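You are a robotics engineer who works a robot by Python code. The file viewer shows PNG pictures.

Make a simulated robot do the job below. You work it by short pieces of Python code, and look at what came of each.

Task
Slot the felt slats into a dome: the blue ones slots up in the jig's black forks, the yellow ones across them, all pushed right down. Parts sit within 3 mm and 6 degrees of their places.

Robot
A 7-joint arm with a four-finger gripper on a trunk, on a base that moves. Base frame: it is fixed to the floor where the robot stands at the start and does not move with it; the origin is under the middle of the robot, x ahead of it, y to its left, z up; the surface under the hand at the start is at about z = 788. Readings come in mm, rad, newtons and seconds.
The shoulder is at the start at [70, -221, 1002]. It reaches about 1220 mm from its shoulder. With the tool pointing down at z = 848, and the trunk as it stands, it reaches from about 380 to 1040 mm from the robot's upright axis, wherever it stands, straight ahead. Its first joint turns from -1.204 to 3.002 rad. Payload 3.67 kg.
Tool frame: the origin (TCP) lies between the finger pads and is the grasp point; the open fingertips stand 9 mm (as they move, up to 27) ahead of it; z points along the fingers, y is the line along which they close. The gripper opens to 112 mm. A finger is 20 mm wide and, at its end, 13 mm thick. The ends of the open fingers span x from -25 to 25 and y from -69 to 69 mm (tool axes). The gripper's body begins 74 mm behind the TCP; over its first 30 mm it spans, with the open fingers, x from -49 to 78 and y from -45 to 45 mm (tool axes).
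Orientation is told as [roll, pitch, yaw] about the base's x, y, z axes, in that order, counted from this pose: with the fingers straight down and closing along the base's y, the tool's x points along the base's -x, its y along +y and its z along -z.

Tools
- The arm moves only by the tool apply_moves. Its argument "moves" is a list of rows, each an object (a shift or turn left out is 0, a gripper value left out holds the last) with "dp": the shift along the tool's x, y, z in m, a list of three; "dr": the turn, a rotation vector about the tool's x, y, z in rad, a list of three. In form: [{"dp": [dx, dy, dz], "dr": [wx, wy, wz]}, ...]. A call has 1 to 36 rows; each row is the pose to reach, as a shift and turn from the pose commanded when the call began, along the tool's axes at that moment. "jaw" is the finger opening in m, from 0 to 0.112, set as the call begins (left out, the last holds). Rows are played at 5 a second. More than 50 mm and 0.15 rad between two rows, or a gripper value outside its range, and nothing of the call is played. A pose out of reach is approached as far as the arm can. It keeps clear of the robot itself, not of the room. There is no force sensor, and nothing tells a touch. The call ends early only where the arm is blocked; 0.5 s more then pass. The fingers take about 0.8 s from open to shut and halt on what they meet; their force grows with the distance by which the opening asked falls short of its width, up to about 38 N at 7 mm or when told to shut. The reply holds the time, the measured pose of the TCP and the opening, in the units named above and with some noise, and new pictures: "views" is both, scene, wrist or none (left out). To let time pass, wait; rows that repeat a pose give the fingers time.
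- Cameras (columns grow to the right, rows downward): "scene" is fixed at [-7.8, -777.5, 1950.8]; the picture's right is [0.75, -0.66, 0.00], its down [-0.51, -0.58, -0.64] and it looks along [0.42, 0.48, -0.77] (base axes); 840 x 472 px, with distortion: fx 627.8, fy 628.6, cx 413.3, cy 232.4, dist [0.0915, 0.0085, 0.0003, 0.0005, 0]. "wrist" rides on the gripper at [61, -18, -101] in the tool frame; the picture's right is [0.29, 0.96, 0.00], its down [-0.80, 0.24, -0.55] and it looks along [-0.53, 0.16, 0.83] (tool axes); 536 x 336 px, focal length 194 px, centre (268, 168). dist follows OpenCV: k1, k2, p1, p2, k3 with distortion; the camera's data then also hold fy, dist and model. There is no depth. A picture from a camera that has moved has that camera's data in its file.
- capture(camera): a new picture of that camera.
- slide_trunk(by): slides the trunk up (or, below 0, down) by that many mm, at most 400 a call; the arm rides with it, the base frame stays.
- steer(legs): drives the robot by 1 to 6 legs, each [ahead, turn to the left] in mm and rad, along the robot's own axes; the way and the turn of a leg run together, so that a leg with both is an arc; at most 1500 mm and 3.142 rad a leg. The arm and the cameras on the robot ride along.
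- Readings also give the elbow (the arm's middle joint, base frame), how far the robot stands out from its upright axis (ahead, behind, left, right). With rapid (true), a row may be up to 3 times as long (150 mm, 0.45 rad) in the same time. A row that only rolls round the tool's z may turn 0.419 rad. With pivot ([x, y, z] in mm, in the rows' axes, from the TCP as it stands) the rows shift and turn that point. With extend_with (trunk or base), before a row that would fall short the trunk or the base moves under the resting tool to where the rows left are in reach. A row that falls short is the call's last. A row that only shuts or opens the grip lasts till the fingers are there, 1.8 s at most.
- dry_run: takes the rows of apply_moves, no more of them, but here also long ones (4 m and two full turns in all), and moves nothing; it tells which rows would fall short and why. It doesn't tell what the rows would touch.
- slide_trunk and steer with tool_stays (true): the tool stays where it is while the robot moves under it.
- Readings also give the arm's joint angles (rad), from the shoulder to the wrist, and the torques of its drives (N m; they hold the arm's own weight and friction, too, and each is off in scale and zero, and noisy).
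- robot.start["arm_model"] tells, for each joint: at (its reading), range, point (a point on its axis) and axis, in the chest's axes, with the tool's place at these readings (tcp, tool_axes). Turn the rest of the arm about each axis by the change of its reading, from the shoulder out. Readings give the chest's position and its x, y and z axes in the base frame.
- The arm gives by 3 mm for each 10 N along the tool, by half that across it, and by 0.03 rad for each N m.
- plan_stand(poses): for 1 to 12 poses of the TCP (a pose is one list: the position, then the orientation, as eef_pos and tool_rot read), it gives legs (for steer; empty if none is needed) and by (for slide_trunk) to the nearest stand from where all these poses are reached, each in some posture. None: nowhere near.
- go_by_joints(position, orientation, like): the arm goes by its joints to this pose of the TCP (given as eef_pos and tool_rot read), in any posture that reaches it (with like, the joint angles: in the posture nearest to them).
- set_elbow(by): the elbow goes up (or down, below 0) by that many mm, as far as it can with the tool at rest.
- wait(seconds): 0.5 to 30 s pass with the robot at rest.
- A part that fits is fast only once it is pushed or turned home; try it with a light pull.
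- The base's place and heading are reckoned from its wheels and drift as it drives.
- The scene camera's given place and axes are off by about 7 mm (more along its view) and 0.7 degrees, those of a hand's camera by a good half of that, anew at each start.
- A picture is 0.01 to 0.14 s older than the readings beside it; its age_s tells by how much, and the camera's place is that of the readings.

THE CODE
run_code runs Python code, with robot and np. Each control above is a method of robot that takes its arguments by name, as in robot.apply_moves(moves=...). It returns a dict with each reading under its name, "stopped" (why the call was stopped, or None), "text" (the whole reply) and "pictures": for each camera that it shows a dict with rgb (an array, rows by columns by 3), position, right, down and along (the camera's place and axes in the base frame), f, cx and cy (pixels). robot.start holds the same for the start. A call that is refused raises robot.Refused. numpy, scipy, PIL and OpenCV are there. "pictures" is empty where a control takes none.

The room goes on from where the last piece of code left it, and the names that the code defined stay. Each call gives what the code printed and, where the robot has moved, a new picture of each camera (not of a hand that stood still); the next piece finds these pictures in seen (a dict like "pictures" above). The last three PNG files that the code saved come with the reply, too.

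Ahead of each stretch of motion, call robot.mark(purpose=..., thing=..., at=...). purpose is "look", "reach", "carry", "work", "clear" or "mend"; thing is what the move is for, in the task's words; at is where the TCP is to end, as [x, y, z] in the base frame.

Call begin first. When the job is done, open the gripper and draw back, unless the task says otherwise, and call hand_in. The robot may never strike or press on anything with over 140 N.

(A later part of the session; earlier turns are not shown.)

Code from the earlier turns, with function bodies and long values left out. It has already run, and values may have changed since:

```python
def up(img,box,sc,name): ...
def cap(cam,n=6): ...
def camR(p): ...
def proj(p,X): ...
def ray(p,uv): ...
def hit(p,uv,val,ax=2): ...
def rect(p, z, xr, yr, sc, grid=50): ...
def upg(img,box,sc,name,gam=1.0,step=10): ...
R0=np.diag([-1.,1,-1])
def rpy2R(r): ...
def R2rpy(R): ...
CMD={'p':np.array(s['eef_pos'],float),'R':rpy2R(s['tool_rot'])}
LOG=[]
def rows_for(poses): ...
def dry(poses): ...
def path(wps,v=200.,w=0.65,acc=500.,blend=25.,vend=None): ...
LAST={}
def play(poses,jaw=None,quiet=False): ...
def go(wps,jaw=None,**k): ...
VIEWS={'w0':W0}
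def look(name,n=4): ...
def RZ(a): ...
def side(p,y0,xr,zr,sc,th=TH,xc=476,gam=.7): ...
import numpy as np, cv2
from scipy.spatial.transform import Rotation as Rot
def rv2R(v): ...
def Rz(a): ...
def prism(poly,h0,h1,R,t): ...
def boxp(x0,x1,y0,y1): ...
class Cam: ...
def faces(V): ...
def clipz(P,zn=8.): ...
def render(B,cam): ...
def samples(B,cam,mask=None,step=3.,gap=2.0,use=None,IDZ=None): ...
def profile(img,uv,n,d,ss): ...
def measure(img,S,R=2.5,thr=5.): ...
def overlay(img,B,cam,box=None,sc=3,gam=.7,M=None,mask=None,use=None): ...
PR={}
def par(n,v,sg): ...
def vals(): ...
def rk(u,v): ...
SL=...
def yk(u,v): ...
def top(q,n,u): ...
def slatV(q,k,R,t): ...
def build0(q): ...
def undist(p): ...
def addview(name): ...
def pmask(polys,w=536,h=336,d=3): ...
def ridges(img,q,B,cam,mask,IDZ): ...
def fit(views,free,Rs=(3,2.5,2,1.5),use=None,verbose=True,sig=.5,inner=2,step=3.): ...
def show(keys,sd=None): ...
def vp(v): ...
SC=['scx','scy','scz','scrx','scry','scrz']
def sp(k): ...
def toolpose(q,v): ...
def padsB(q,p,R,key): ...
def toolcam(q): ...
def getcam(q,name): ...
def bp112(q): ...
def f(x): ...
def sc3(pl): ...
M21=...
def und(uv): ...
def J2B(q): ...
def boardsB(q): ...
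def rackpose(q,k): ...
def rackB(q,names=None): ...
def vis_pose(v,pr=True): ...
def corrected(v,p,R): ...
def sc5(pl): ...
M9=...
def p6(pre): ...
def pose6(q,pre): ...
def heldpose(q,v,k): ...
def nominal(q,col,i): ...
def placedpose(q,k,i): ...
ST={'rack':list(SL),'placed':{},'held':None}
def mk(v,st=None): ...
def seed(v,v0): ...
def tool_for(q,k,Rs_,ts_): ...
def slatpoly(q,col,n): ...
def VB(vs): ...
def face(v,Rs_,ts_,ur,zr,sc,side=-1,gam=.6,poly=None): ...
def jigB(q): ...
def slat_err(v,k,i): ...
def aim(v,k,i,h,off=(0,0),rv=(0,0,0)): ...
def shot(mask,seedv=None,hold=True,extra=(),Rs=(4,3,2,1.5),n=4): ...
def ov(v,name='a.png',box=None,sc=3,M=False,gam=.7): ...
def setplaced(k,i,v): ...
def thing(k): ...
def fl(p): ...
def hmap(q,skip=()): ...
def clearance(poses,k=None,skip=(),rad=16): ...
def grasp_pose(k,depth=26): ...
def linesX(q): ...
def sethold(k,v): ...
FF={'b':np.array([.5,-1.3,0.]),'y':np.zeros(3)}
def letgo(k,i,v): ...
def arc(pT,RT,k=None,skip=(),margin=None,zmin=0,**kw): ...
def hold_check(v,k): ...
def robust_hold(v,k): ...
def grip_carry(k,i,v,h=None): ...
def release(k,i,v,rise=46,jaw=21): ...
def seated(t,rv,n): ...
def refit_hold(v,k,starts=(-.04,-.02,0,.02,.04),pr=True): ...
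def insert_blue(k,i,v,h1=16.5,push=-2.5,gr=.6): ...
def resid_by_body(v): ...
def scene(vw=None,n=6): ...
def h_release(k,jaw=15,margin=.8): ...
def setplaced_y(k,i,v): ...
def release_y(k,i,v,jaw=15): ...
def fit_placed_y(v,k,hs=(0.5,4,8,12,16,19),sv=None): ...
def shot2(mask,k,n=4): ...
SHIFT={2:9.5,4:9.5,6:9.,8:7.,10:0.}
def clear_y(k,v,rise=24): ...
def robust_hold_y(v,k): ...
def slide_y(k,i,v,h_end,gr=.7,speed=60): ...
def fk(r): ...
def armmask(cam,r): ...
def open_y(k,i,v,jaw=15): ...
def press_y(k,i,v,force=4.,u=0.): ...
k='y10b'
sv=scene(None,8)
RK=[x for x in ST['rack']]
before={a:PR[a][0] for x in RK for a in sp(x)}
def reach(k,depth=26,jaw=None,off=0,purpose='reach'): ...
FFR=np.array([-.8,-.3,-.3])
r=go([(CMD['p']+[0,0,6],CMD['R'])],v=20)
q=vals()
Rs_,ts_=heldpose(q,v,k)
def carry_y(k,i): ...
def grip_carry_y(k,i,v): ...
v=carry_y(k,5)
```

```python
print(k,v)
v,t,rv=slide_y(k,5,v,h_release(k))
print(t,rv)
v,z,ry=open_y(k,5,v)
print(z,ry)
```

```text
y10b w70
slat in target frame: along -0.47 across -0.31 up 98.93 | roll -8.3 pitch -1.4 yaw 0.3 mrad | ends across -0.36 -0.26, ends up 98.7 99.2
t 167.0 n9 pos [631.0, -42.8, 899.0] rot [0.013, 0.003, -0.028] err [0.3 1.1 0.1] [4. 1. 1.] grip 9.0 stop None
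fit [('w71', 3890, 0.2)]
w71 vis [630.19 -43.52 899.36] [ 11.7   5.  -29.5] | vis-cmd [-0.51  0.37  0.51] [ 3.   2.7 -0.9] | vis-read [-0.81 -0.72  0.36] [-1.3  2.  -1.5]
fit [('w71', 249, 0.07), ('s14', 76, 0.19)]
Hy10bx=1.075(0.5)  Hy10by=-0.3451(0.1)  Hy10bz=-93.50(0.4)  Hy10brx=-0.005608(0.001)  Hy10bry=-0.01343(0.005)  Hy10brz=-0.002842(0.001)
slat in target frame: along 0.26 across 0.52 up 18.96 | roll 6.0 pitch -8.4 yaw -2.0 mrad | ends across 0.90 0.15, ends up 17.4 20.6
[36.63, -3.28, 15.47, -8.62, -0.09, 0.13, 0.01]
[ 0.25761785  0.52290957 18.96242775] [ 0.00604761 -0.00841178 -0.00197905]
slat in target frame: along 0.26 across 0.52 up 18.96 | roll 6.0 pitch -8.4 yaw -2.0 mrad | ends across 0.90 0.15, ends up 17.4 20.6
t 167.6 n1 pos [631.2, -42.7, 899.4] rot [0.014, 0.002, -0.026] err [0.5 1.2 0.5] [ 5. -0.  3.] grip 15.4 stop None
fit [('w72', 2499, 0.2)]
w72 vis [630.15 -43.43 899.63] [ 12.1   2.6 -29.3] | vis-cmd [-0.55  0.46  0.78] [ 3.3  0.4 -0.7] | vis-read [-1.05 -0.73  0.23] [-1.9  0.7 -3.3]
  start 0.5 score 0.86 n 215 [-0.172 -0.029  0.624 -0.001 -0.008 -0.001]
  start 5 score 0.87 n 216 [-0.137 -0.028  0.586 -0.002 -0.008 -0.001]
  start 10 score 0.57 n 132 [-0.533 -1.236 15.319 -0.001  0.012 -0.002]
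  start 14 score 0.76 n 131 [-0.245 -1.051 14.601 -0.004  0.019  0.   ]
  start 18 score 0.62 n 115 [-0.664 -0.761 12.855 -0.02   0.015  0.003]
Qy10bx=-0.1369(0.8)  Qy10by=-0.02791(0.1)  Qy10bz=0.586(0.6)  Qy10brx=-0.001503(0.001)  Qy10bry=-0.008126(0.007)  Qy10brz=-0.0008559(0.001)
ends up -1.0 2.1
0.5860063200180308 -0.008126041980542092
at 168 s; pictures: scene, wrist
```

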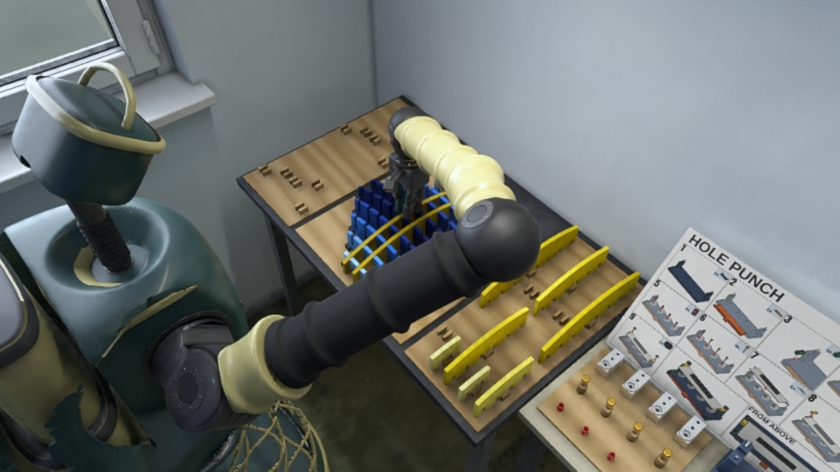

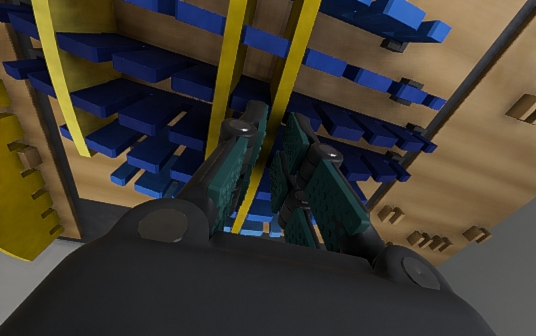

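```python
v,dz=press_y(k,5,v); print('dz',dz); assert dz<1.5
v=clear_y(k,v)
print({kk:vv for kk,vv in ST.items() if kk[0]=='y'})
import inspect
for kk in ST:
    if kk[0]=='y' and ST[kk]=='rack': print(kk, np.round(p6('P'+kk),3) if ('P'+kk+'x') in PR else '')
```

```text
t 168.7 n3 pos [631.2, -43.6, 897.1] rot [0.012, 0.001, -0.027] err [0.1 0.2 4.8] [ 3. -1.  2.] grip 0.0 stop None
fit [('w73', 2510, 0.21)]
w73 vis [630.38 -43.39 897.68] [ 12.1   1.3 -29.4] | vis-cmd [-0.71  0.38  5.35] [ 3.3 -1.  -0.8] | vis-read [-0.82  0.21  0.58] [ 0.1  0.3 -2.4]
TCP in slat frame [ -0.16  -0.09 110.78] -> tip above seated top 0.57 [29.27, -5.02, 11.7, -5.41, 0.43, 0.33, -0.01]
dz 0.5654380918885522
t 169.8 n3 pos [631.9, -43.1, 921.8] rot [0.012, 0.002, -0.027] err [0.8 0.7 0.1] [ 3. -0.  2.] grip 0.0 stop None
fit [('w74', 2435, 0.19)]
w74 vis [630.55 -44.17 921.46] [ 11.7   3.1 -29.4] | vis-cmd [-0.55 -0.39 -0.22] [ 3.   0.8 -0.8] | vis-read [-1.35 -1.07 -0.34] [-0.2  1.1 -2.4]
fit [('w74', 111, 0.08)]
Qy10bx=-0.03519  Qy10by=-0.09712  Qy10bz=0.6829  Qy10brx=-0.00181  Qy10bry=0.000259  Qy10brz=-0.0003234
{}
at 170 s; pictures: scene, wrist
```

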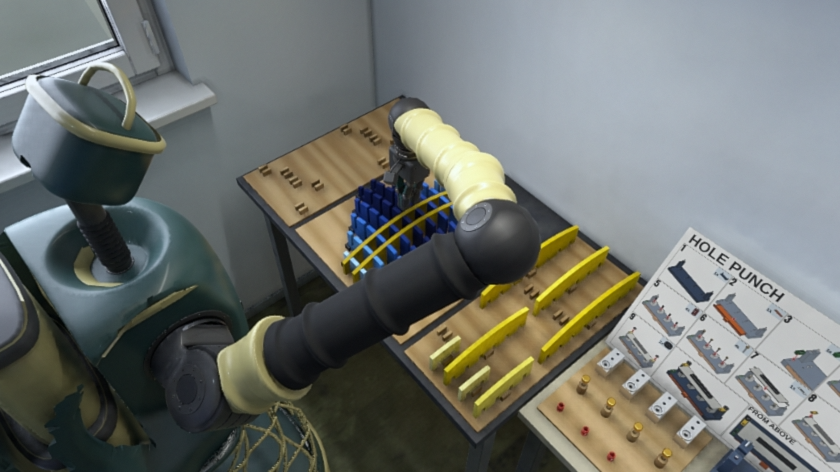

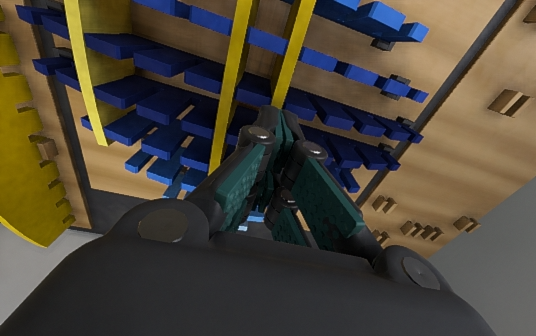

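```python
for kk in ST['rack']:
    pT,RT=grasp_pose(kk,14); print(kk,pT.round(1),np.round(R2rpy(RT),3))
print(SHIFT)
```

```text
y8a [ 761.4 -313.6  880.7] [ 0.     0.    -0.031]
y2a [ 464.3 -347.3  850.1] [ 0.    0.   -0.03]
y6a [ 538.8 -392.7  873.9] [ 0.     0.    -0.031]
y6b [ 796.8 -400.6  873.9] [ 0.     0.    -0.031]
y2b [ 461.6 -433.4  850.1] [ 0.    0.   -0.03]
y4b [ 498.4 -477.5  863.6] [ 0.     0.    -0.031]
y8b [ 756.2 -485.4  880.7] [ 0.     0.    -0.031]
{2: 9.5, 4: 9.5, 6: 9.0, 8: 7.0, 10: 0.0}
at 170 s; pictures: none, as the robot has not moved
```

```python
k='y8a'; i=3
v=reach(k,depth=15.5,jaw=21); assert abs(VIEWS[v]['e'][1])<2
v=grip_carry_y(k,i,v)
```

```text
t 172.6 n12 pos [763.6, -312.2, 879.7] rot [0.005, 0.002, -0.028] err [1.4 1.1 0.2] [5. 2. 3.] grip 21.0 stop None
fit [('w75', 2567, 0.21)]
w75 vis [ 761.36 -314.43  879.46] [  5.7   3.8 -28.2] | vis-cmd [-0.84 -1.09 -0.08] [5.8 3.6 2.9] | vis-read [-2.24 -2.23 -0.24] [ 0.8  1.7 -0.2]
y8ax=139.01  y8ay=-246.84  y8ath=-0.0001748
slat in hand frame [  0.35   0.64 -92.48] [-5.7 -3.8 -2.4] elbow [379.5, -584.6, 1212.9]
t 173.5 n3 pos [763.4, -312.4, 880.2] rot [0.006, 0.004, -0.028] err [1.2 0.9 0.7] [6. 4. 3.] grip 9.0 stop None
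14 top 994.0 every row is in reach
t 176.6 n14 pos [627.8, -120.4, 974.5] rot [0.005, 0.004, -0.03] err [-0.8 -0.8  0.8] [ 5.  0. -2.] grip 9.0 stop None
fit [('w76', 3343, 0.18)]
w76 vis [ 626.96 -119.3   974.44] [  2.9   3.7 -29.7] | vis-cmd [-1.67  0.28  0.7 ] [ 2.9 -0.2 -1.3] | vis-read [-0.84  1.1  -0.06] [-2.1 -0.3  0.3]
  start 0 score 0.772 n 255/108 [ -0.0317   0.4041 -92.1723   0.0038  -0.0113  -0.0029]
  start -0.015 score 0.773 n 255/107 [ -0.0257   0.4015 -92.1595   0.0038  -0.0117  -0.003 ]
  start 0.015 score 0.772 n 255/108 [ -0.0294   0.4033 -92.1722   0.0038  -0.0113  -0.0029]
  start -0.035 score 0.775 n 255/107 [ -0.0281   0.401  -92.1561   0.0038  -0.0118  -0.003 ]
  start 0.035 score 0.773 n 251/109 [ -0.0085   0.4313 -92.175    0.0042  -0.0116  -0.003 ]
Hy8ax=-0.03175(0.3)  Hy8ay=0.4041(0.1)  Hy8az=-92.17(0.5)  Hy8arx=0.00383(0.001)  Hy8ary=-0.01126(0.006)  Hy8arz=-0.002917(0.001)
prior [  0.3453   0.     -92.4792   0.      -0.0038  -0.002 ]
slat in target frame: along -1.63 across 0.61 up 95.37 | roll 6.7 pitch -7.6 yaw -2.2 mrad | ends across 0.94 0.28, ends up 94.2 96.5
at 177 s; pictures: scene, wrist
```

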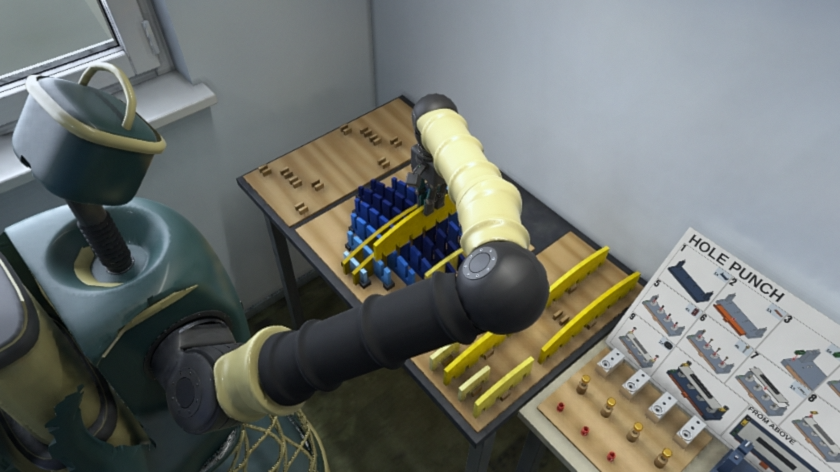

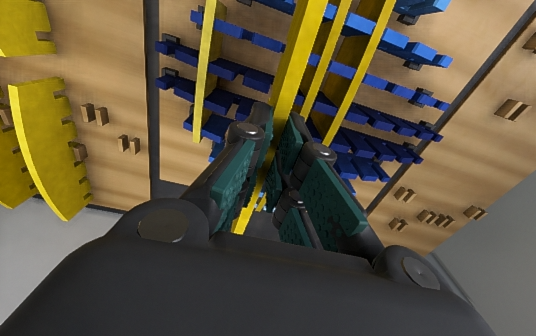

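```python
print(h_release(k))
PR['H'+k+'ry'][0]=-.006
v,t,rv=slide_y(k,i,v,h_release(k))
assert t[2]<h_release(k)+3 and abs(t[1])<2
v,z,ry=open_y(k,i,v)
print(z,ry)
```

```text
19.111399166709774
slat in target frame: along -1.63 across 0.61 up 95.37 | roll 6.7 pitch -2.3 yaw -2.2 mrad | ends across 0.94 0.28, ends up 95.0 95.7
t 178.6 n8 pos [630.4, -118.3, 898.1] rot [-0.001, 0.007, -0.03] err [-0.   1.3  0.6] [ 4.  1. -3.] grip 9.0 stop None
fit [('w77', 3938, 0.2)]
w77 vis [ 629.79 -118.99  898.24] [ -3.2   7.9 -30.2] | vis-cmd [-0.63  0.6   0.76] [ 2.1  2.4 -3.3] | vis-read [-0.61 -0.69  0.14] [-2.2  1.  -0.2]
fit [('w77', 257, 0.07), ('s17', 67, 0.2)]
Hy8ax=0.7083(0.5)  Hy8ay=0.3583(0.1)  Hy8az=-91.43(0.5)  Hy8arx=0.004685(0.001)  Hy8ary=-0.01809(0.007)  Hy8arz=-0.00385(0.001)
slat in target frame: along 1.54 across 0.41 up 19.90 | roll 1.5 pitch -10.2 yaw -3.6 mrad | ends across 0.95 -0.14, ends up 18.4 21.5
[34.19, -7.11, 16.57, -8.84, 0.08, -0.07, -0.05]
slat in target frame: along 1.54 across 0.41 up 19.90 | roll 1.5 pitch -10.2 yaw -3.6 mrad | ends across 0.95 -0.14, ends up 18.4 21.5
t 179.4 n1 pos [631.1, -118.2, 896.4] rot [-0.001, 0.009, -0.03] err [ 0.7  1.4 -1.1] [ 4.  3. -3.] grip 15.3 stop None
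fit [('w78', 2439, 0.22)]
w78 vis [ 629.88 -118.65  897.67] [ -2.    9.9 -30.4] | vis-cmd [-0.54  0.94  0.19] [ 3.4  4.4 -3.4] | vis-read [-1.22 -0.45  1.27] [-0.9  0.9 -0.4]
  start 0.5 score 0.86 n 218 [-0.138  0.382  0.805 -0.001 -0.006 -0.002]
  start 5 score 0.86 n 216 [-0.107  0.377  0.852 -0.001 -0.006 -0.002]
  start 10 score 0.85 n 213 [-0.107  0.39   0.752 -0.001 -0.005 -0.002]
  start 14 score 0.69 n 161 [-0.406 -0.78  16.867  0.007  0.025 -0.003]
  start 18 score 0.68 n 147 [-0.614 -0.568 15.483 -0.004  0.025 -0.001]
Qy8ax=-0.1066(0.5)  Qy8ay=0.3765(0.1)  Qy8az=0.852(0.7)  Qy8arx=-0.00138(0.001)  Qy8ary=-0.006148(0.009)  Qy8arz=-0.002091(0.002)
ends up -0.1 1.8
0.8520066375930143 -0.006148473322540662
at 179 s; pictures: scene, wrist
```

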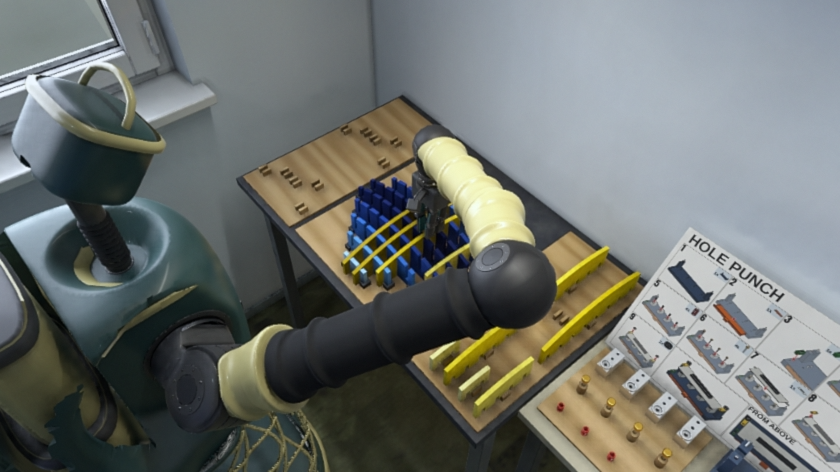

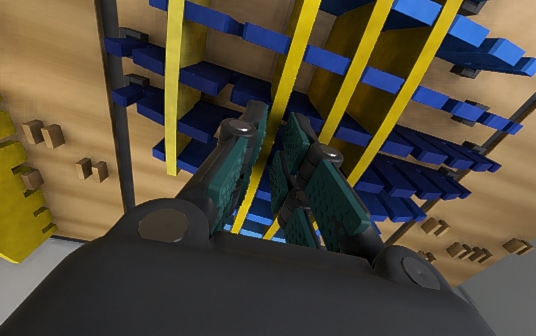

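```python
v,dz=press_y(k,i,v); print('dz',dz); assert dz<1.5
v=clear_y(k,v)
k='y8b'; i=6
v=reach(k,depth=15.5,jaw=21); assert abs(VIEWS[v]['e'][1])<2
v=grip_carry_y(k,i,v)
```

```text
t 180.6 n4 pos [628.0, -126.2, 895.1] rot [-0.002, 0.003, -0.031] err [-0.5  1.   5.6] [ 3. -2. -4.] grip 0.0 stop None
fit [('w79', 2415, 0.22)]
w79 vis [ 627.72 -126.25  894.3 ] [ -3.    3.8 -30.2] | vis-cmd [-0.83  0.96  4.82] [ 2.2 -1.7 -3.2] | vis-read [-0.28 -0.05 -0.8 ] [-0.9  0.8  0.8]
TCP in slat frame [ -0.3   -6.99 107.4 ] -> tip above seated top 0.63 [28.97, -8.55, 12.53, -5.57, -0.02, -0.08, -0.08]
dz 0.6286753319720617
t 181.5 n3 pos [628.5, -126.8, 920.1] rot [-0.003, 0.005, -0.028] err [-0.   0.4  1.8] [ 2. -0. -1.] grip 0.0 stop None
fit [('w80', 2322, 0.21)]
w80 vis [ 627.84 -127.34  919.62] [ -4.9   5.4 -29.6] | vis-cmd [-0.71 -0.13  1.31] [ 0.4  0.  -2.6] | vis-read [-0.66 -0.54 -0.48] [-1.8  0.5 -1.6]
fit [('w80', 117, 0.09)]
Qy8ax=-0.05437  Qy8ay=0.3421  Qy8az=0.8842  Qy8arx=-0.001313  Qy8ary=0.000531  Qy8arz=-0.00164
t 184.6 n14 pos [758.6, -484.7, 878.0] rot [-0.002, 0.003, -0.028] err [ 1.6  0.4 -1.5] [-2.  3.  3.] grip 20.9 stop None
fit [('w81', 1274, 0.13)]
w81 vis [ 756.89 -486.13  879.27] [  0.2   4.3 -27.9] | vis-cmd [-0.14 -1.05 -0.27] [0.4 4.3 3. ] | vis-read [-1.71 -1.43  1.27] [2.3 1.2 0.1]
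y8bx=139.11  y8by=-419.27  y8bth=-0.0002368
slat in hand frame [ -0.26   0.46 -92.29] [-0.2 -4.3 -2.8] elbow [313.7, -646.6, 1180.5]
t 185.6 n3 pos [758.1, -484.6, 877.6] rot [-0.002, 0.001, -0.028] err [ 1.1  0.5 -1.9] [-2.  1.  3.] grip 9.3 stop None
22 top 994.0 every row is in reach
t 190.5 n22 pos [633.7, -5.6, 974.1] rot [-0.002, 0.001, -0.028] err [0.9 0.  0.6] [-2. -3.  0.] grip 9.3 stop None
fit [('w82', 3282, 0.18)]
w82 vis [631.86  -5.76 974.15] [ -2.1   2.3 -29. ] | vis-cmd [-0.9  -0.11  0.61] [-2.2 -1.9 -0.5] | vis-read [-1.84 -0.16  0.05] [-0.1  1.3 -1. ]
  start 0 score 0.801 n 253/93 [  0.2623   0.2549 -91.295    0.0023  -0.0051  -0.0019]
  start -0.015 score 0.796 n 255/93 [  0.2535   0.2615 -91.3211   0.0023  -0.0049  -0.0019]
  start 0.015 score 0.798 n 254/97 [  0.4033   0.2831 -91.3385   0.0026  -0.0042  -0.0018]
  start -0.035 score 0.802 n 255/94 [  0.3825   0.2801 -91.3289   0.0026  -0.0044  -0.0019]
  start 0.035 score 0.807 n 256/95 [  0.4485   0.2836 -91.3614   0.0025  -0.004   -0.0017]
Hy8bx=0.2623(0.4)  Hy8by=0.2549(0.1)  Hy8bz=-91.29(0.4)  Hy8brx=0.002308(0.001)  Hy8bry=-0.005106(0.005)  Hy8brz=-0.001909(0.001)
prior [ -0.2648   0.     -92.2891   0.      -0.0043  -0.002 ]
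slat in target frame: along 0.22 across -0.36 up 95.96 | roll 0.2 pitch -2.8 yaw -0.4 mrad | ends across -0.30 -0.43, ends up 95.5 96.4
at 190 s; pictures: scene, wrist
```

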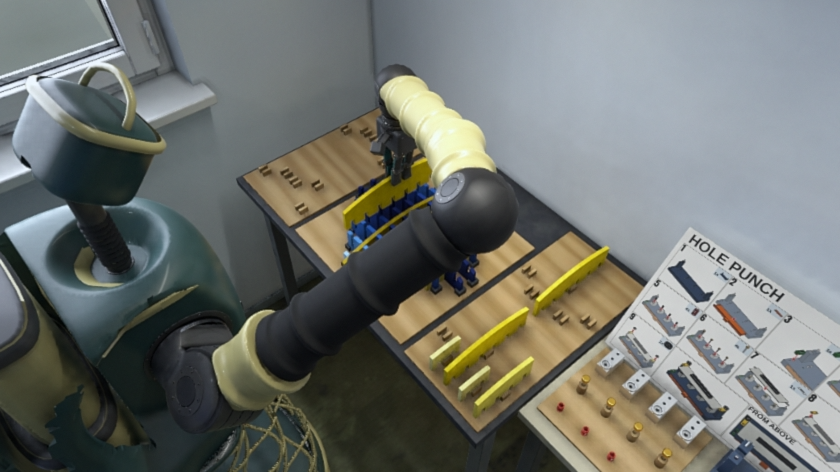

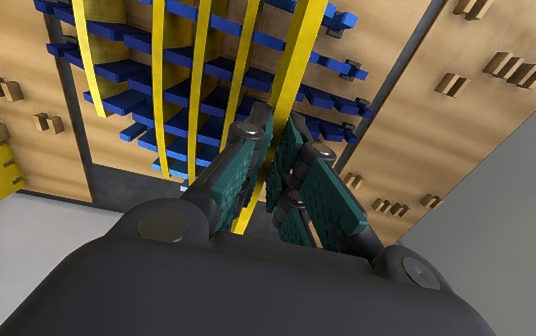

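```python
v,t,rv=slide_y(k,i,v,h_release(k))
assert t[2]<h_release(k)+3 and abs(t[1])<2
v,z,ry=open_y(k,i,v)
print(z,ry)
```

```text
slat in target frame: along 0.22 across -0.36 up 95.96 | roll 0.2 pitch -2.8 yaw -0.4 mrad | ends across -0.30 -0.43, ends up 95.5 96.4
t 192.4 n8 pos [632.6, -4.2, 898.1] rot [-0.004, 0.003, -0.028] err [-0.1  0.9  0.5] [-4. -3.  0.] grip 9.3 stop None
fit [('w83', 3478, 0.18)]
w83 vis [631.64  -5.07 898.25] [ -3.1   4.5 -29.2] | vis-cmd [-1.09  0.04  0.68] [-3.  -1.7 -1. ] | vis-read [-0.96 -0.87  0.15] [ 1.   1.5 -1.2]
fit [('w83', 245, 0.06), ('s20', 65, 0.18)]
Hy8bx=-0.067(0.5)  Hy8by=0.3009(0.1)  Hy8bz=-91.18(0.4)  Hy8brx=0.003045(0.001)  Hy8bry=-0.008455(0.005)  Hy8brz=-0.001909(0.001)
slat in target frame: along -0.55 across 0.28 up 20.17 | roll -0.0 pitch -4.0 yaw -0.6 mrad | ends across 0.37 0.19, ends up 19.6 20.8
[36.75, -2.32, 16.49, -10.06, 0.02, -0.12, 0.07]
slat in target frame: along -0.55 across 0.28 up 20.17 | roll -0.0 pitch -4.0 yaw -0.6 mrad | ends across 0.37 0.19, ends up 19.6 20.8
t 193.1 n1 pos [633.0, -4.0, 898.2] rot [0.002, 0.008, -0.027] err [0.3 1.1 0.6] [2. 2. 1.] grip 15.0 stop None
fit [('w84', 2151, 0.19)]
w84 vis [632.24  -5.16 898.24] [  1.    8.7 -29.2] | vis-cmd [-0.49 -0.05  0.67] [ 1.2  2.4 -1. ] | vis-read [-0.76 -1.16  0.04] [-0.9  0.7 -2.2]
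  start 0.5 score 0.88 n 206 [ 0.124 -0.117  1.003 -0.001 -0.008 -0.   ]
  start 5 score 0.88 n 207 [ 0.221 -0.129  1.126 -0.001 -0.008 -0.   ]
  start 10 score 0.53 n 188 [-0.695 -1.058 11.497  0.006  0.037 -0.002]
  start 14 score 0.64 n 136 [-0.556 -0.972 14.258 -0.004  0.015  0.   ]
  start 18 score 0.74 n 133 [-0.631 -0.854 13.922 -0.005  0.018  0.002]
Qy8bx=0.1245(0.6)  Qy8by=-0.1173(0.1)  Qy8bz=1.003(0.5)  Qy8brx=-0.001108(0.001)  Qy8bry=-0.007587(0.007)  Qy8brz=-0.000349(0.001)
ends up -0.2 2.2
1.0028630168328108 -0.007586659476203007
at 193 s; pictures: scene, wrist
```

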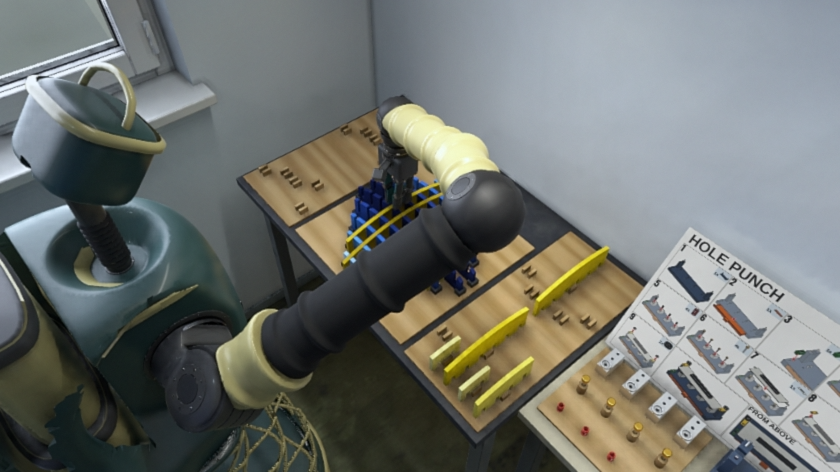

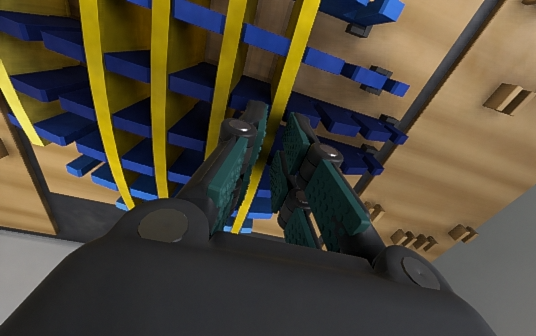

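```python
v,dz=press_y(k,i,v); print('dz',dz); assert dz<1.5
v=clear_y(k,v)
k='y6b'; i=2
v=reach(k,depth=13.5,jaw=21); assert abs(VIEWS[v]['e'][1])<2
v=grip_carry_y(k,i,v)
```

```text
t 194.1 n4 pos [633.5, 2.4, 894.0] rot [0.001, 0.004, -0.028] err [1.1 0.7 5. ] [ 1. -2.  0.] grip 0.2 stop None
fit [('w85', 2111, 0.19)]
w85 vis [631.67   2.12 894.29] [  1.6   6.3 -29.5] | vis-cmd [-0.73  0.4   5.29] [ 1.7 -0.  -1.4] | vis-read [-1.83 -0.28  0.29] [ 0.6  2.2 -1.5]
TCP in slat frame [ -0.25   7.44 107.39] -> tip above seated top 0.62 [30.93, -2.19, 10.75, -6.89, -0.3, 0.48, -0.05]
dz 0.6160815293161193
t 195.2 n3 pos [632.4, 1.3, 918.8] rot [0.001, 0.006, -0.028] err [-0.  -0.4  0.5] [ 1. -0.  0.] grip 0.2 stop None
fit [('w86', 2198, 0.17)]
w86 vis [631.01   1.95 918.4 ] [  0.9   8.3 -29.3] | vis-cmd [-1.4   0.23  0.11] [ 1.1  2.  -1.2] | vis-read [-1.39  0.65 -0.4 ] [-0.   2.3 -1.3]
fit [('w86', 95, 0.08)]
Qy8bx=-0.03043  Qy8by=0.01924  Qy8bz=0.7215  Qy8brx=-3.566e-05  Qy8bry=0.0002546  Qy8brz=0.0002526
t 198.5 n15 pos [798.4, -399.9, 872.8] rot [0.001, 0.004, -0.03] err [ 0.8  0.4 -1.9] [1. 4. 1.] grip 20.7 stop None
fit [('w87', 1431, 0.19)]
w87 vis [ 797.07 -400.39  873.96] [  2.5   5.  -27.3] | vis-cmd [-0.56 -0.04 -0.71] [2.6 4.9 3.3] | vis-read [-1.33 -0.49  1.16] [1.5 1.  2.7]
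y6bx=177.07  y6by=-332.89  y6bth=0.0007577
slat in hand frame [  0.18  -0.26 -86.98] [-2.4 -5.  -2.4] elbow [370.1, -595.7, 1197.4]
t 199.5 n3 pos [799.4, -399.2, 876.0] rot [0.003, 0.004, -0.03] err [1.8 1.1 1.3] [3. 4. 1.] grip 9.3 stop None
16 top 981.0 every row is in reach
t 203.1 n16 pos [626.9, -157.6, 959.6] rot [0.001, 0.004, -0.03] err [-0.8 -0.  -1.2] [ 1. -1. -2.] grip 9.3 stop None
fit [('w88', 3258, 0.17)]
w88 vis [ 626.19 -157.33  960.71] [  1.8   5.4 -29.3] | vis-cmd [-1.53  0.24 -0.07] [ 1.8  0.3 -0.9] | vis-read [-0.71  0.27  1.11] [0.8 1.4 0.7]
  start 0 score 0.779 n 251/86 [ -0.302   -0.7064 -87.1415  -0.013   -0.0128  -0.0019]
  start -0.015 score 0.777 n 250/86 [ -0.3176  -0.6978 -87.164   -0.013   -0.0125  -0.0019]
  start 0.015 score 0.779 n 253/86 [ -0.322   -0.7086 -87.1225  -0.013   -0.0129  -0.0019]
  start -0.035 score 0.775 n 254/85 [ -0.331   -0.7108 -87.135   -0.013   -0.0131  -0.002 ]
  start 0.035 score 0.777 n 254/87 [ -0.4522  -0.7051 -87.1374  -0.013   -0.0124  -0.0018]
Hy6bx=-0.302(0.4)  Hy6by=-0.7064(0.1)  Hy6bz=-87.14(0.5)  Hy6brx=-0.01304(0.001)  Hy6bry=-0.01276(0.007)  Hy6brz=-0.001891(0.001)
prior [  0.1849   0.     -86.9831   0.      -0.005   -0.002 ]
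slat in target frame: along -1.65 across -0.65 up 86.67 | roll -11.3 pitch -7.4 yaw -0.7 mrad | ends across -0.56 -0.73, ends up 85.8 87.5
at 203 s; pictures: scene, wrist
```

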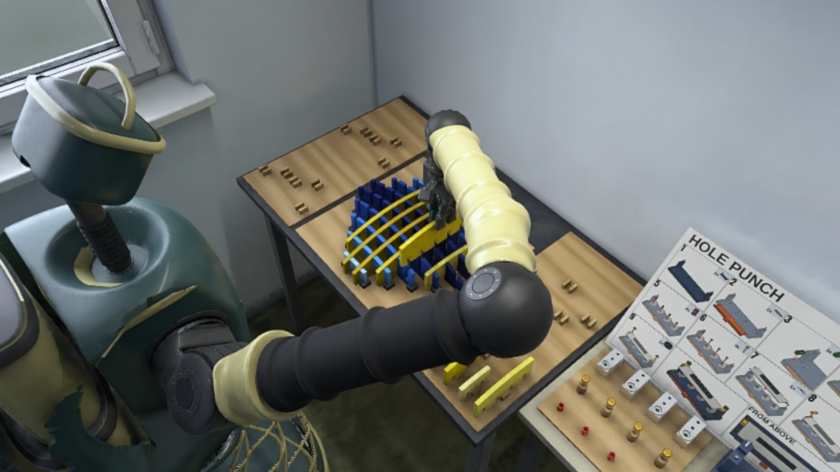

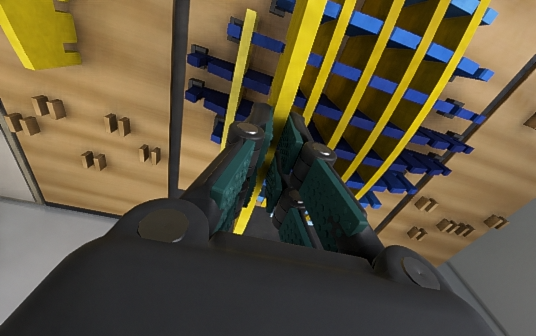

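```python
print(h_release(k))
PR['H'+k+'ry'][0]=-.007
v,t,rv=slide_y(k,i,v,h_release(k))
assert t[2]<h_release(k)+3 and abs(t[1])<2
v,z,ry=open_y(k,i,v)
print(z,ry)
```

```text
19.15300429954297
slat in target frame: along -1.65 across -0.65 up 86.67 | roll -11.3 pitch -1.6 yaw -0.7 mrad | ends across -0.56 -0.73, ends up 86.5 86.9
t 205.1 n8 pos [630.1, -157.5, 892.4] rot [0.013, 0.005, -0.027] err [ 0.6  0.2 -0.9] [ 3. -1.  1.] grip 9.3 stop None
fit [('w89', 3532, 0.19)]
w89 vis [ 627.88 -157.38  893.65] [ 13.6   6.  -28.9] | vis-cmd [-1.59  0.28  0.38] [ 3.8 -0.2 -1.1] | vis-read [-2.22  0.12  1.25] [ 0.6  1.  -1.9]
fit [('w89', 249, 0.07), ('s23', 53, 0.18)]
Hy6bx=0.4832(0.5)  Hy6by=-0.6754(0.1)  Hy6bz=-86.51(0.6)  Hy6brx=-0.01089(0.001)  Hy6bry=-0.01462(0.009)  Hy6brz=-0.002573(0.002)
slat in target frame: along 0.78 across 0.41 up 20.24 | roll 2.7 pitch -8.6 yaw -1.1 mrad | ends across 0.54 0.28, ends up 19.3 21.2
[33.26, -8.83, 16.37, -7.76, -0.2, 0.15, -0.1]
slat in target frame: along 0.78 across 0.41 up 20.24 | roll 2.7 pitch -8.6 yaw -1.1 mrad | ends across 0.54 0.28, ends up 19.3 21.2
t 205.6 n1 pos [629.3, -157.5, 892.7] rot [0.013, 0.005, -0.027] err [-0.2  0.2 -0.6] [ 3. -1.  1.] grip 15.1 stop None
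fit [('w90', 2160, 0.21)]
w90 vis [ 628.24 -157.89  893.05] [ 13.9   6.2 -28.9] | vis-cmd [-1.23 -0.24 -0.22] [ 4.1 -0.  -1. ] | vis-read [-1.06 -0.39  0.35] [ 0.9  1.2 -1.9]
  start 0.5 score 0.83 n 201 [-0.001  0.466  0.36   0.    -0.    -0.001]
  start 5 score 0.83 n 199 [ 0.022  0.42   0.465 -0.    -0.    -0.001]
  start 10 score 0.79 n 195 [ 1.628 -0.372  6.34   0.003 -0.059 -0.012]
  start 14 score 0.61 n 148 [-0.671 -1.062 17.705 -0.     0.022 -0.002]
  start 18 score 0.66 n 148 [ 0.183 -1.1   23.472  0.002 -0.031  0.001]
Qy6bx=0.02179(0.4)  Qy6by=0.4197(0.1)  Qy6bz=0.465(0.4)  Qy6brx=-0.0001793(0.002)  Qy6bry=-0.000333(0.005)  Qy6brz=-0.0006944(0.001)
ends up 0.4 0.5
0.4650067049569247 -0.0003329953202682312
at 206 s; pictures: scene, wrist
```

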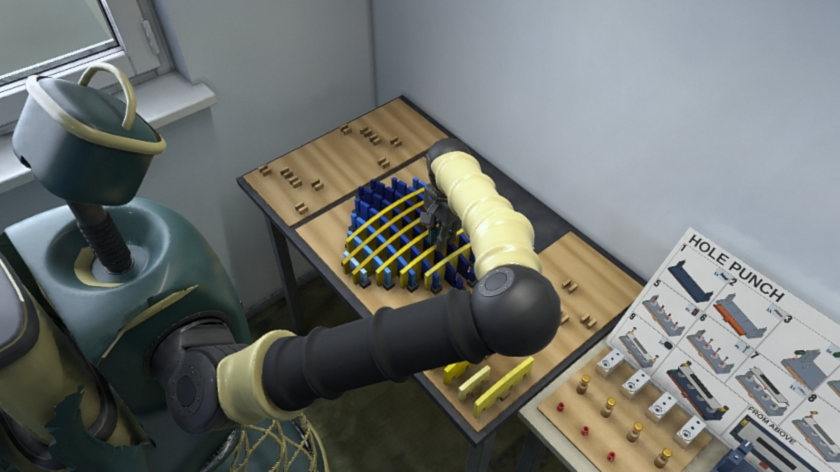

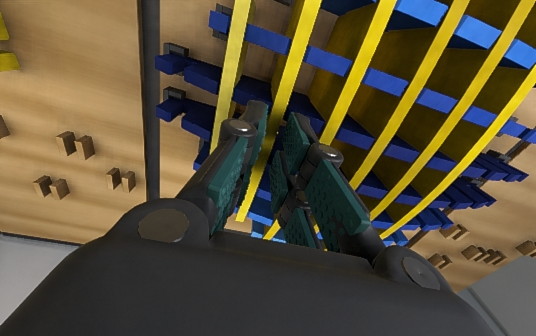

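```python
v,dz=press_y(k,i,v); print('dz',dz); assert dz<1.5
v=clear_y(k,v)
k='y6a'; i=7
v=reach(k,depth=13.5,jaw=21); assert abs(VIEWS[v]['e'][1])<2
v=grip_carry_y(k,i,v)
```

```text
t 206.7 n4 pos [628.5, -165.9, 886.4] rot [0.018, 0.004, -0.028] err [0.5 0.1 3.4] [ 8. -2. -0.] grip 0.0 stop None
fit [('w91', 2100, 0.21)]
w91 vis [ 626.73 -165.37  887.45] [ 15.3   5.  -29.1] | vis-cmd [-1.3   0.65  4.42] [ 5.5 -1.3 -1.2] | vis-read [-1.77  0.53  1.05] [-2.7  1.1 -1.1]
TCP in slat frame [ -0.09  -8.11 100.55] -> tip above seated top 0.63 [28.4, -9.41, 11.83, -6.37, -0.53, 0.0, -0.02]
dz 0.6338659622454372
t 207.6 n3 pos [628.9, -165.6, 910.2] rot [0.016, 0.004, -0.028] err [ 0.9  0.4 -1.3] [ 6. -2. -0.] grip 0.0 stop None
fit [('w92', 2148, 0.2)]
w92 vis [ 626.81 -166.17  910.73] [ 14.5   6.7 -28.1] | vis-cmd [-1.22 -0.15 -0.72] [ 4.7  0.5 -0.2] | vis-read [-2.09 -0.57  0.53] [-1.4  2.7 -0.1]
fit [('w92', 113, 0.07)]
Qy6bx=-0.1397  Qy6by=0.3661  Qy6bz=0.9122  Qy6brx=0.0005586  Qy6bry=0.000467  Qy6brz=-0.001187
t 210.1 n11 pos [541.0, -392.0, 874.4] rot [0.002, -0.001, -0.027] err [ 1.4  0.4 -0.3] [ 2. -1.  4.] grip 20.5 stop None
fit [('w93', 2256, 0.24)]
w93 vis [ 538.68 -392.51  875.98] [  1.5  -1.8 -26.7] | vis-cmd [-0.93 -0.09  1.3 ] [ 1.4 -1.9  4.5] | vis-read [-2.32 -0.51  1.58] [-0.5 -0.8  0.3]
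y6ax=-80.98  y6ay=-332.83  y6ath=0.0008933
slat in hand frame [  0.04  -0.14 -89.  ] [-1.5  1.8 -2.9] elbow [182.8, -714.5, 1136.0]
t 211.1 n3 pos [541.2, -392.5, 874.3] rot [0.002, -0.001, -0.027] err [ 1.6 -0.1 -0.4] [ 2. -1.  4.] grip 9.0 stop None
20 top 988.0 every row is in reach
t 216.3 n20 pos [632.7, 32.0, 962.3] rot [0.002, -0.001, -0.027] err [-0.4 -0.4 -0.5] [2. 1. 1.] grip 9.0 stop None
fit [('w94', 3213, 0.17)]
w94 vis [631.7   31.8  962.86] [  1.8  -1.  -28.7] | vis-cmd [-1.36 -0.56  0.06] [ 1.9  0.8 -0.2] | vis-read [-1.   -0.2   0.56] [-0.2  0.  -1.7]
  start 0 score 0.832 n 262/84 [ -0.3443   0.0666 -87.0849   0.0001  -0.0013  -0.0009]
  start -0.015 score 0.831 n 257/82 [ -0.593    0.0804 -87.1027   0.0002  -0.0019  -0.0008]
  start 0.015 score 0.832 n 259/82 [ -0.5879   0.0787 -87.1041   0.0002  -0.0019  -0.0008]
  start -0.035 score 0.832 n 262/80 [ -0.4648   0.0651 -87.0806   0.0001  -0.0018  -0.0009]
  start 0.035 score 0.812 n 257/91 [ -0.6756   0.0715 -87.117    0.0001  -0.0023  -0.0009]
Hy6ax=-0.3443(0.4)  Hy6ay=0.06665(0.09)  Hy6az=-87.08(0.4)  Hy6arx=0.0001145(0.001)  Hy6ary=-0.001309(0.006)  Hy6arz=-0.000867(0.001)
prior [  0.0381   0.     -88.9987   0.       0.0018  -0.002 ]
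slat in target frame: along -1.39 across -0.66 up 88.87 | roll 1.9 pitch -2.3 yaw 0.9 mrad | ends across -0.76 -0.56, ends up 88.6 89.1
at 216 s; pictures: scene, wrist
```

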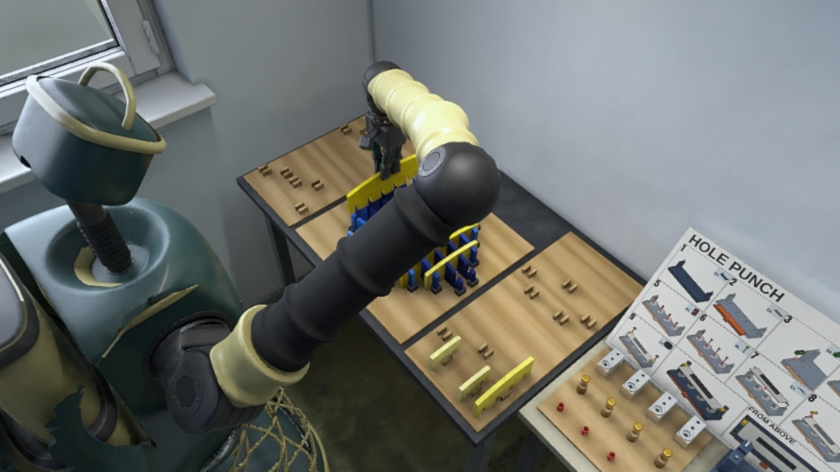

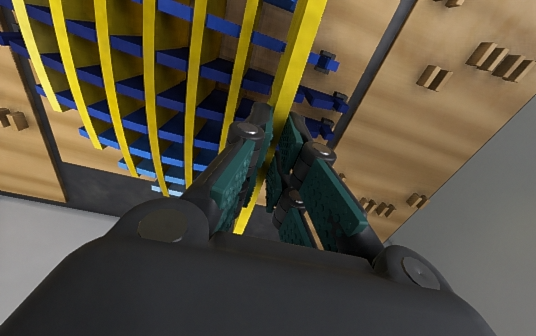

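```python
print(h_release(k))
v,t,rv=slide_y(k,i,v,h_release(k))
assert t[2]<h_release(k)+3 and abs(t[1])<2
v,z,ry=open_y(k,i,v)
print(z,ry)
```

```text
19.20962248187749
slat in target frame: along -1.39 across -0.66 up 88.87 | roll 1.9 pitch -2.3 yaw 0.9 mrad | ends across -0.76 -0.56, ends up 88.6 89.1
t 218.4 n8 pos [635.1, 33.6, 894.0] rot [0.002, -0.001, -0.027] err [0.5 0.3 0.9] [ 3. -1.  2.] grip 9.0 stop None
fit [('w95', 3005, 0.18)]
w95 vis [633.72  32.54 893.79] [  1.4   0.5 -29.4] | vis-cmd [-0.89 -0.72  0.66] [ 2.8  0.6 -0.3] | vis-read [-1.38 -1.06 -0.21] [-0.5  1.5 -2.4]
fit [('w95', 241, 0.07), ('s26', 48, 0.15)]
Hy6ax=0.02964(0.6)  Hy6ay=0.1718(0.1)  Hy6az=-87.25(0.3)  Hy6arx=0.001429(0.001)  Hy6ary=-0.001355(0.005)  Hy6arz=-0.0008793(0.001)
slat in target frame: along 0.85 across 0.21 up 19.64 | roll 2.9 pitch -0.8 yaw 0.2 mrad | ends across 0.19 0.24, ends up 19.5 19.7
[36.01, 1.42, 15.36, -9.62, -0.11, 0.1, -0.14]
slat in target frame: along 0.85 across 0.21 up 19.64 | roll 2.9 pitch -0.8 yaw 0.2 mrad | ends across 0.19 0.24, ends up 19.5 19.7
t 218.9 n1 pos [635.4, 33.3, 893.7] rot [0.002, -0.001, -0.027] err [0.8 0.  0.6] [ 3. -1.  2.] grip 15.1 stop None
fit [('w96', 1807, 0.19)]
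w96 vis [634.02  32.4  893.36] [  1.4   2.  -29. ] | vis-cmd [-0.6  -0.86  0.23] [2.9 2.2 0.1] | vis-read [-1.38 -0.9  -0.34] [-0.5  3.1 -2. ]
  start 0.5 score 0.87 n 203 [-0.639  0.22   0.742 -0.001  0.001  0.002]
  start 5 score 0.88 n 208 [-0.598  0.223  0.788 -0.     0.002  0.002]
  start 10 score 0.48 n 198 [-0.166 -1.106 11.923  0.006 -0.018 -0.008]
  start 14 score 0.74 n 144 [-0.693 -0.685 14.904  0.007  0.02   0.004]
  start 18 score 0.62 n 140 [-0.204 -0.665 13.98  -0.004  0.014  0.001]
Qy6ax=-0.5976(0.5)  Qy6ay=0.223(0.1)  Qy6az=0.7876(0.4)  Qy6arx=-0.0004467(0.002)  Qy6ary=0.001945(0.006)  Qy6arz=0.001903(0.001)
ends up 1.0 0.6
0.7876117406705235 0.0019453016799601819
at 219 s; pictures: scene, wrist
```

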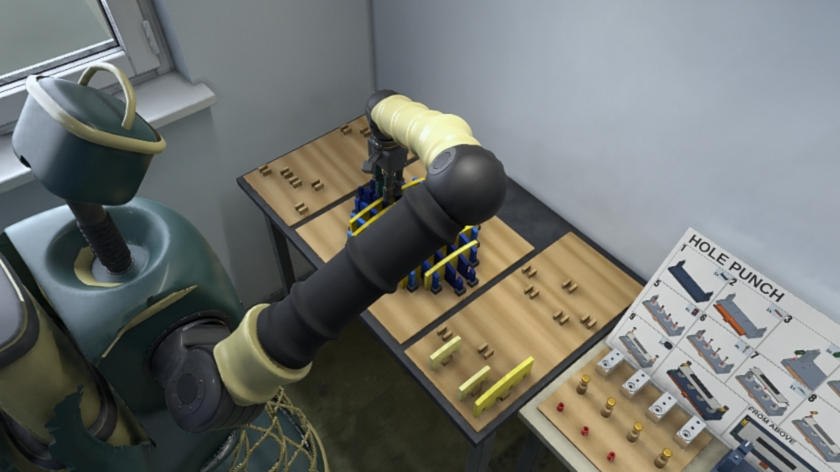

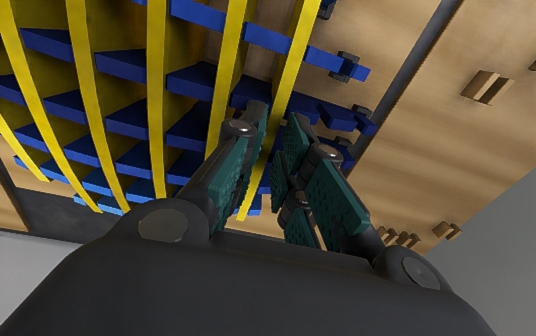

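```python
v,dz=press_y(k,i,v); print('dz',dz); assert dz<1.5
v=clear_y(k,v)
k='y4b'; i=8
v=reach(k,depth=11.5,jaw=21); assert abs(VIEWS[v]['e'][1])<2
print(LAST['joint angles'] if 'joint angles' in LAST else LAST.keys())
v=grip_carry_y(k,i,v)
```

```text
t 219.9 n4 pos [634.9, 41.3, 886.1] rot [0.002, -0.003, -0.027] err [ 1.2 -1.2  3.5] [ 3. -3.  2.] grip 0.0 stop None
fit [('w97', 1758, 0.2)]
w97 vis [633.52  41.36 887.56] [  1.4   0.6 -29.9] | vis-cmd [-0.21 -1.15  4.97] [ 2.8  0.8 -0.8] | vis-read [-1.38  0.06  1.46] [-0.5  3.7 -2.9]
TCP in slat frame [  0.4    8.72 100.66] -> tip above seated top 0.74 [30.38, -0.91, 10.73, -7.68, -0.12, 0.17, -0.02]
dz 0.7401477833730326
t 221.1 n3 pos [634.1, 42.5, 912.2] rot [0.002, -0.001, -0.027] err [ 0.4 -0.   0.6] [ 3. -1.  2.] grip 0.0 stop None
fit [('w98', 1903, 0.17)]
w98 vis [632.89  41.46 912.75] [  2.1   1.3 -28.4] | vis-cmd [-0.84 -1.05  1.19] [3.5 1.4 0.6] | vis-read [-1.21 -1.04  0.55] [ 0.2  2.3 -1.4]
fit [('w98', 86, 0.07)]
Qy6ax=-0.02301  Qy6ay=0.2434  Qy6az=0.7507  Qy6arx=0.001387  Qy6ary=0.000235  Qy6arz=0.000509
t 225.6 n18 pos [500.2, -476.3, 867.5] rot [0.002, -0.001, -0.027] err [1.  0.9 1.1] [ 2. -1.  4.] grip 20.7 stop None
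fit [('w99', 1704, 0.2)]
w99 vis [ 498.44 -477.08  866.99] [  5.    0.2 -26.8] | vis-cmd [-0.71  0.15  0.55] [5.  0.1 3.7] | vis-read [-1.76 -0.78 -0.51] [3.  1.1 0.2]
y4bx=-119.00  y4by=-418.89  y4bth=0.0006668
slat in hand frame [ -0.16  -0.7  -80.01] [-5.  -0.2 -3. ] elbow [103.6, -739.7, 1007.9]
[2.662, 1.567, 0.682, 2.229, -1.442, -1.728, 0.698]
t 227.0 n3 pos [499.0, -476.5, 866.3] rot [0.003, -0.001, -0.027] err [-0.2  0.7 -0.1] [ 3. -1.  4.] grip 9.1 stop None
24 top 978.0 every row is in reach
t 232.4 n24 pos [634.9, 70.9, 943.4] rot [0.003, 0.001, -0.027] err [0.3 0.6 0.4] [3. 1. 1.] grip 9.1 stop None
fit [('w100', 2962, 0.18)]
w100 vis [633.94  70.59 944.03] [  2.9   0.4 -27.9] | vis-cmd [-0.65  0.26  1.06] [2.9 0.1 0.5] | vis-read [-0.96 -0.31  0.63] [-0.2 -0.6 -0.9]
  start 0 score 0.817 n 245/77 [  0.4837  -1.1627 -79.4197  -0.0218  -0.0052  -0.0016]
  start -0.015 score 0.817 n 244/77 [  0.4806  -1.1573 -79.4227  -0.0217  -0.0051  -0.0015]
  start 0.015 score 0.817 n 244/77 [  0.4813  -1.1562 -79.4219  -0.0217  -0.0051  -0.0015]
  start -0.035 score 0.816 n 245/77 [  0.4832  -1.1613 -79.4236  -0.0218  -0.0052  -0.0015]
  start 0.035 score 0.816 n 245/77 [  0.4839  -1.163  -79.4198  -0.0218  -0.0052  -0.0016]
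Hy4bx=0.4837(0.1)  Hy4by=-1.163(0.08)  Hy4bz=-79.42(0.2)  Hy4brx=-0.0218(0.001)  Hy4bry=-0.005166(0.003)  Hy4brz=-0.001554(0.0009)
prior [ -0.1576   0.     -80.0116   0.      -0.0002  -0.002 ]
slat in target frame: along 0.38 across -0.98 up 77.71 | roll -18.9 pitch -4.8 yaw 1.0 mrad | ends across -1.05 -0.90, ends up 77.3 78.1
at 232 s; pictures: scene, wrist
```

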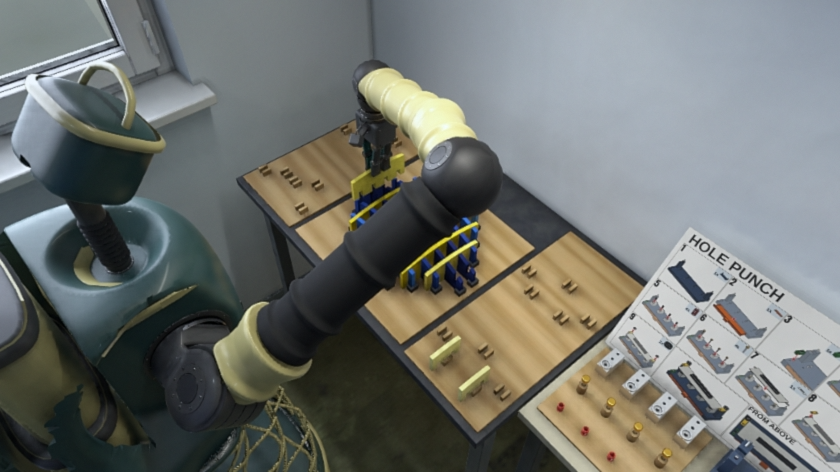

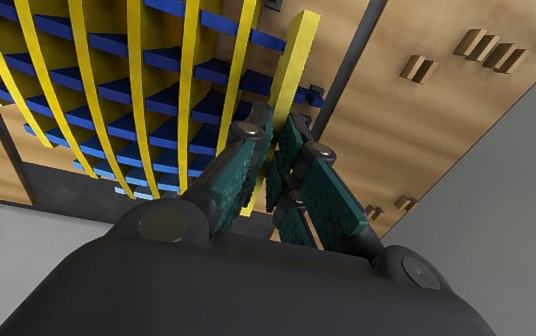

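```python
print(h_release(k))
v,t,rv=slide_y(k,i,v,h_release(k))
assert t[2]<h_release(k)+3 and abs(t[1])<2
v,z,ry=open_y(k,i,v)
print(z,ry)
```

```text
18.48435635692408
slat in target frame: along 0.38 across -0.98 up 77.71 | roll -18.9 pitch -4.8 yaw 1.0 mrad | ends across -1.05 -0.90, ends up 77.3 78.1
t 234.2 n7 pos [634.1, 70.0, 884.1] rot [0.015, 0.003, -0.028] err [-0.4 -0.1  0.3] [-2. -0.  1.] grip 9.1 stop None
fit [('w101', 2596, 0.18)]
w101 vis [633.21  70.54 884.61] [ 13.9   2.1 -28.6] | vis-cmd [-1.26  0.44  0.86] [-3.6 -1.3  0.5] | vis-read [-0.89  0.54  0.51] [-1.1 -0.9 -0.6]
fit [('w101', 225, 0.09), ('s29', 30, 0.08)]
Hy4bx=0.3862(0.1)  Hy4by=-0.9693(0.1)  Hy4bz=-79.57(0.3)  Hy4brx=-0.01891(0.002)  Hy4bry=-0.002554(0.004)  Hy4brz=-0.0006378(0.001)
slat in target frame: along -0.58 across 0.02 up 18.13 | roll -5.0 pitch -0.4 yaw 1.2 mrad | ends across -0.07 0.11, ends up 18.1 18.2
[38.41, 2.84, 16.16, -10.22, -0.02, 0.1, -0.08]
slat in target frame: along -0.58 across 0.02 up 18.13 | roll -5.0 pitch -0.4 yaw 1.2 mrad | ends across -0.07 0.11, ends up 18.1 18.2
t 234.9 n2 pos [634.4, 69.6, 884.4] rot [0.015, 0.005, -0.028] err [-0.1 -0.5  0.6] [-2.  2.  1.] grip 15.0 stop None
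fit [('w102', 1524, 0.19)]
w102 vis [633.59  69.97 884.44] [ 14.4   3.5 -28.4] | vis-cmd [-0.88 -0.13  0.63] [-3.   0.1  0.7] | vis-read [-0.81  0.37  0.04] [-0.6 -1.5 -0.4]
  start 0.5 score 0.86 n 157 [-0.186 -0.337  1.073 -0.001 -0.004  0.001]
  start 5 score 0.87 n 153 [-0.185 -0.337  1.067 -0.001 -0.004  0.001]
  start 10 score 0.61 n 173 [ 0.638 -1.159  7.816  0.003 -0.005 -0.004]
  start 14 score 0.57 n 143 [ 0.362 -0.842  9.491 -0.009  0.007  0.004]
  start 18 score 0.57 n 131 [ 1.453 -0.868 16.018 -0.002 -0.031  0.004]
Qy4bx=-0.1848(0.3)  Qy4by=-0.3374(0.2)  Qy4bz=1.067(0.6)  Qy4brx=-0.001278(0.002)  Qy4bry=-0.004022(0.006)  Qy4brz=0.0009974(0.001)
ends up 0.8 1.4
1.0673919301277415 -0.004021915474000491
at 235 s; pictures: scene, wrist
```

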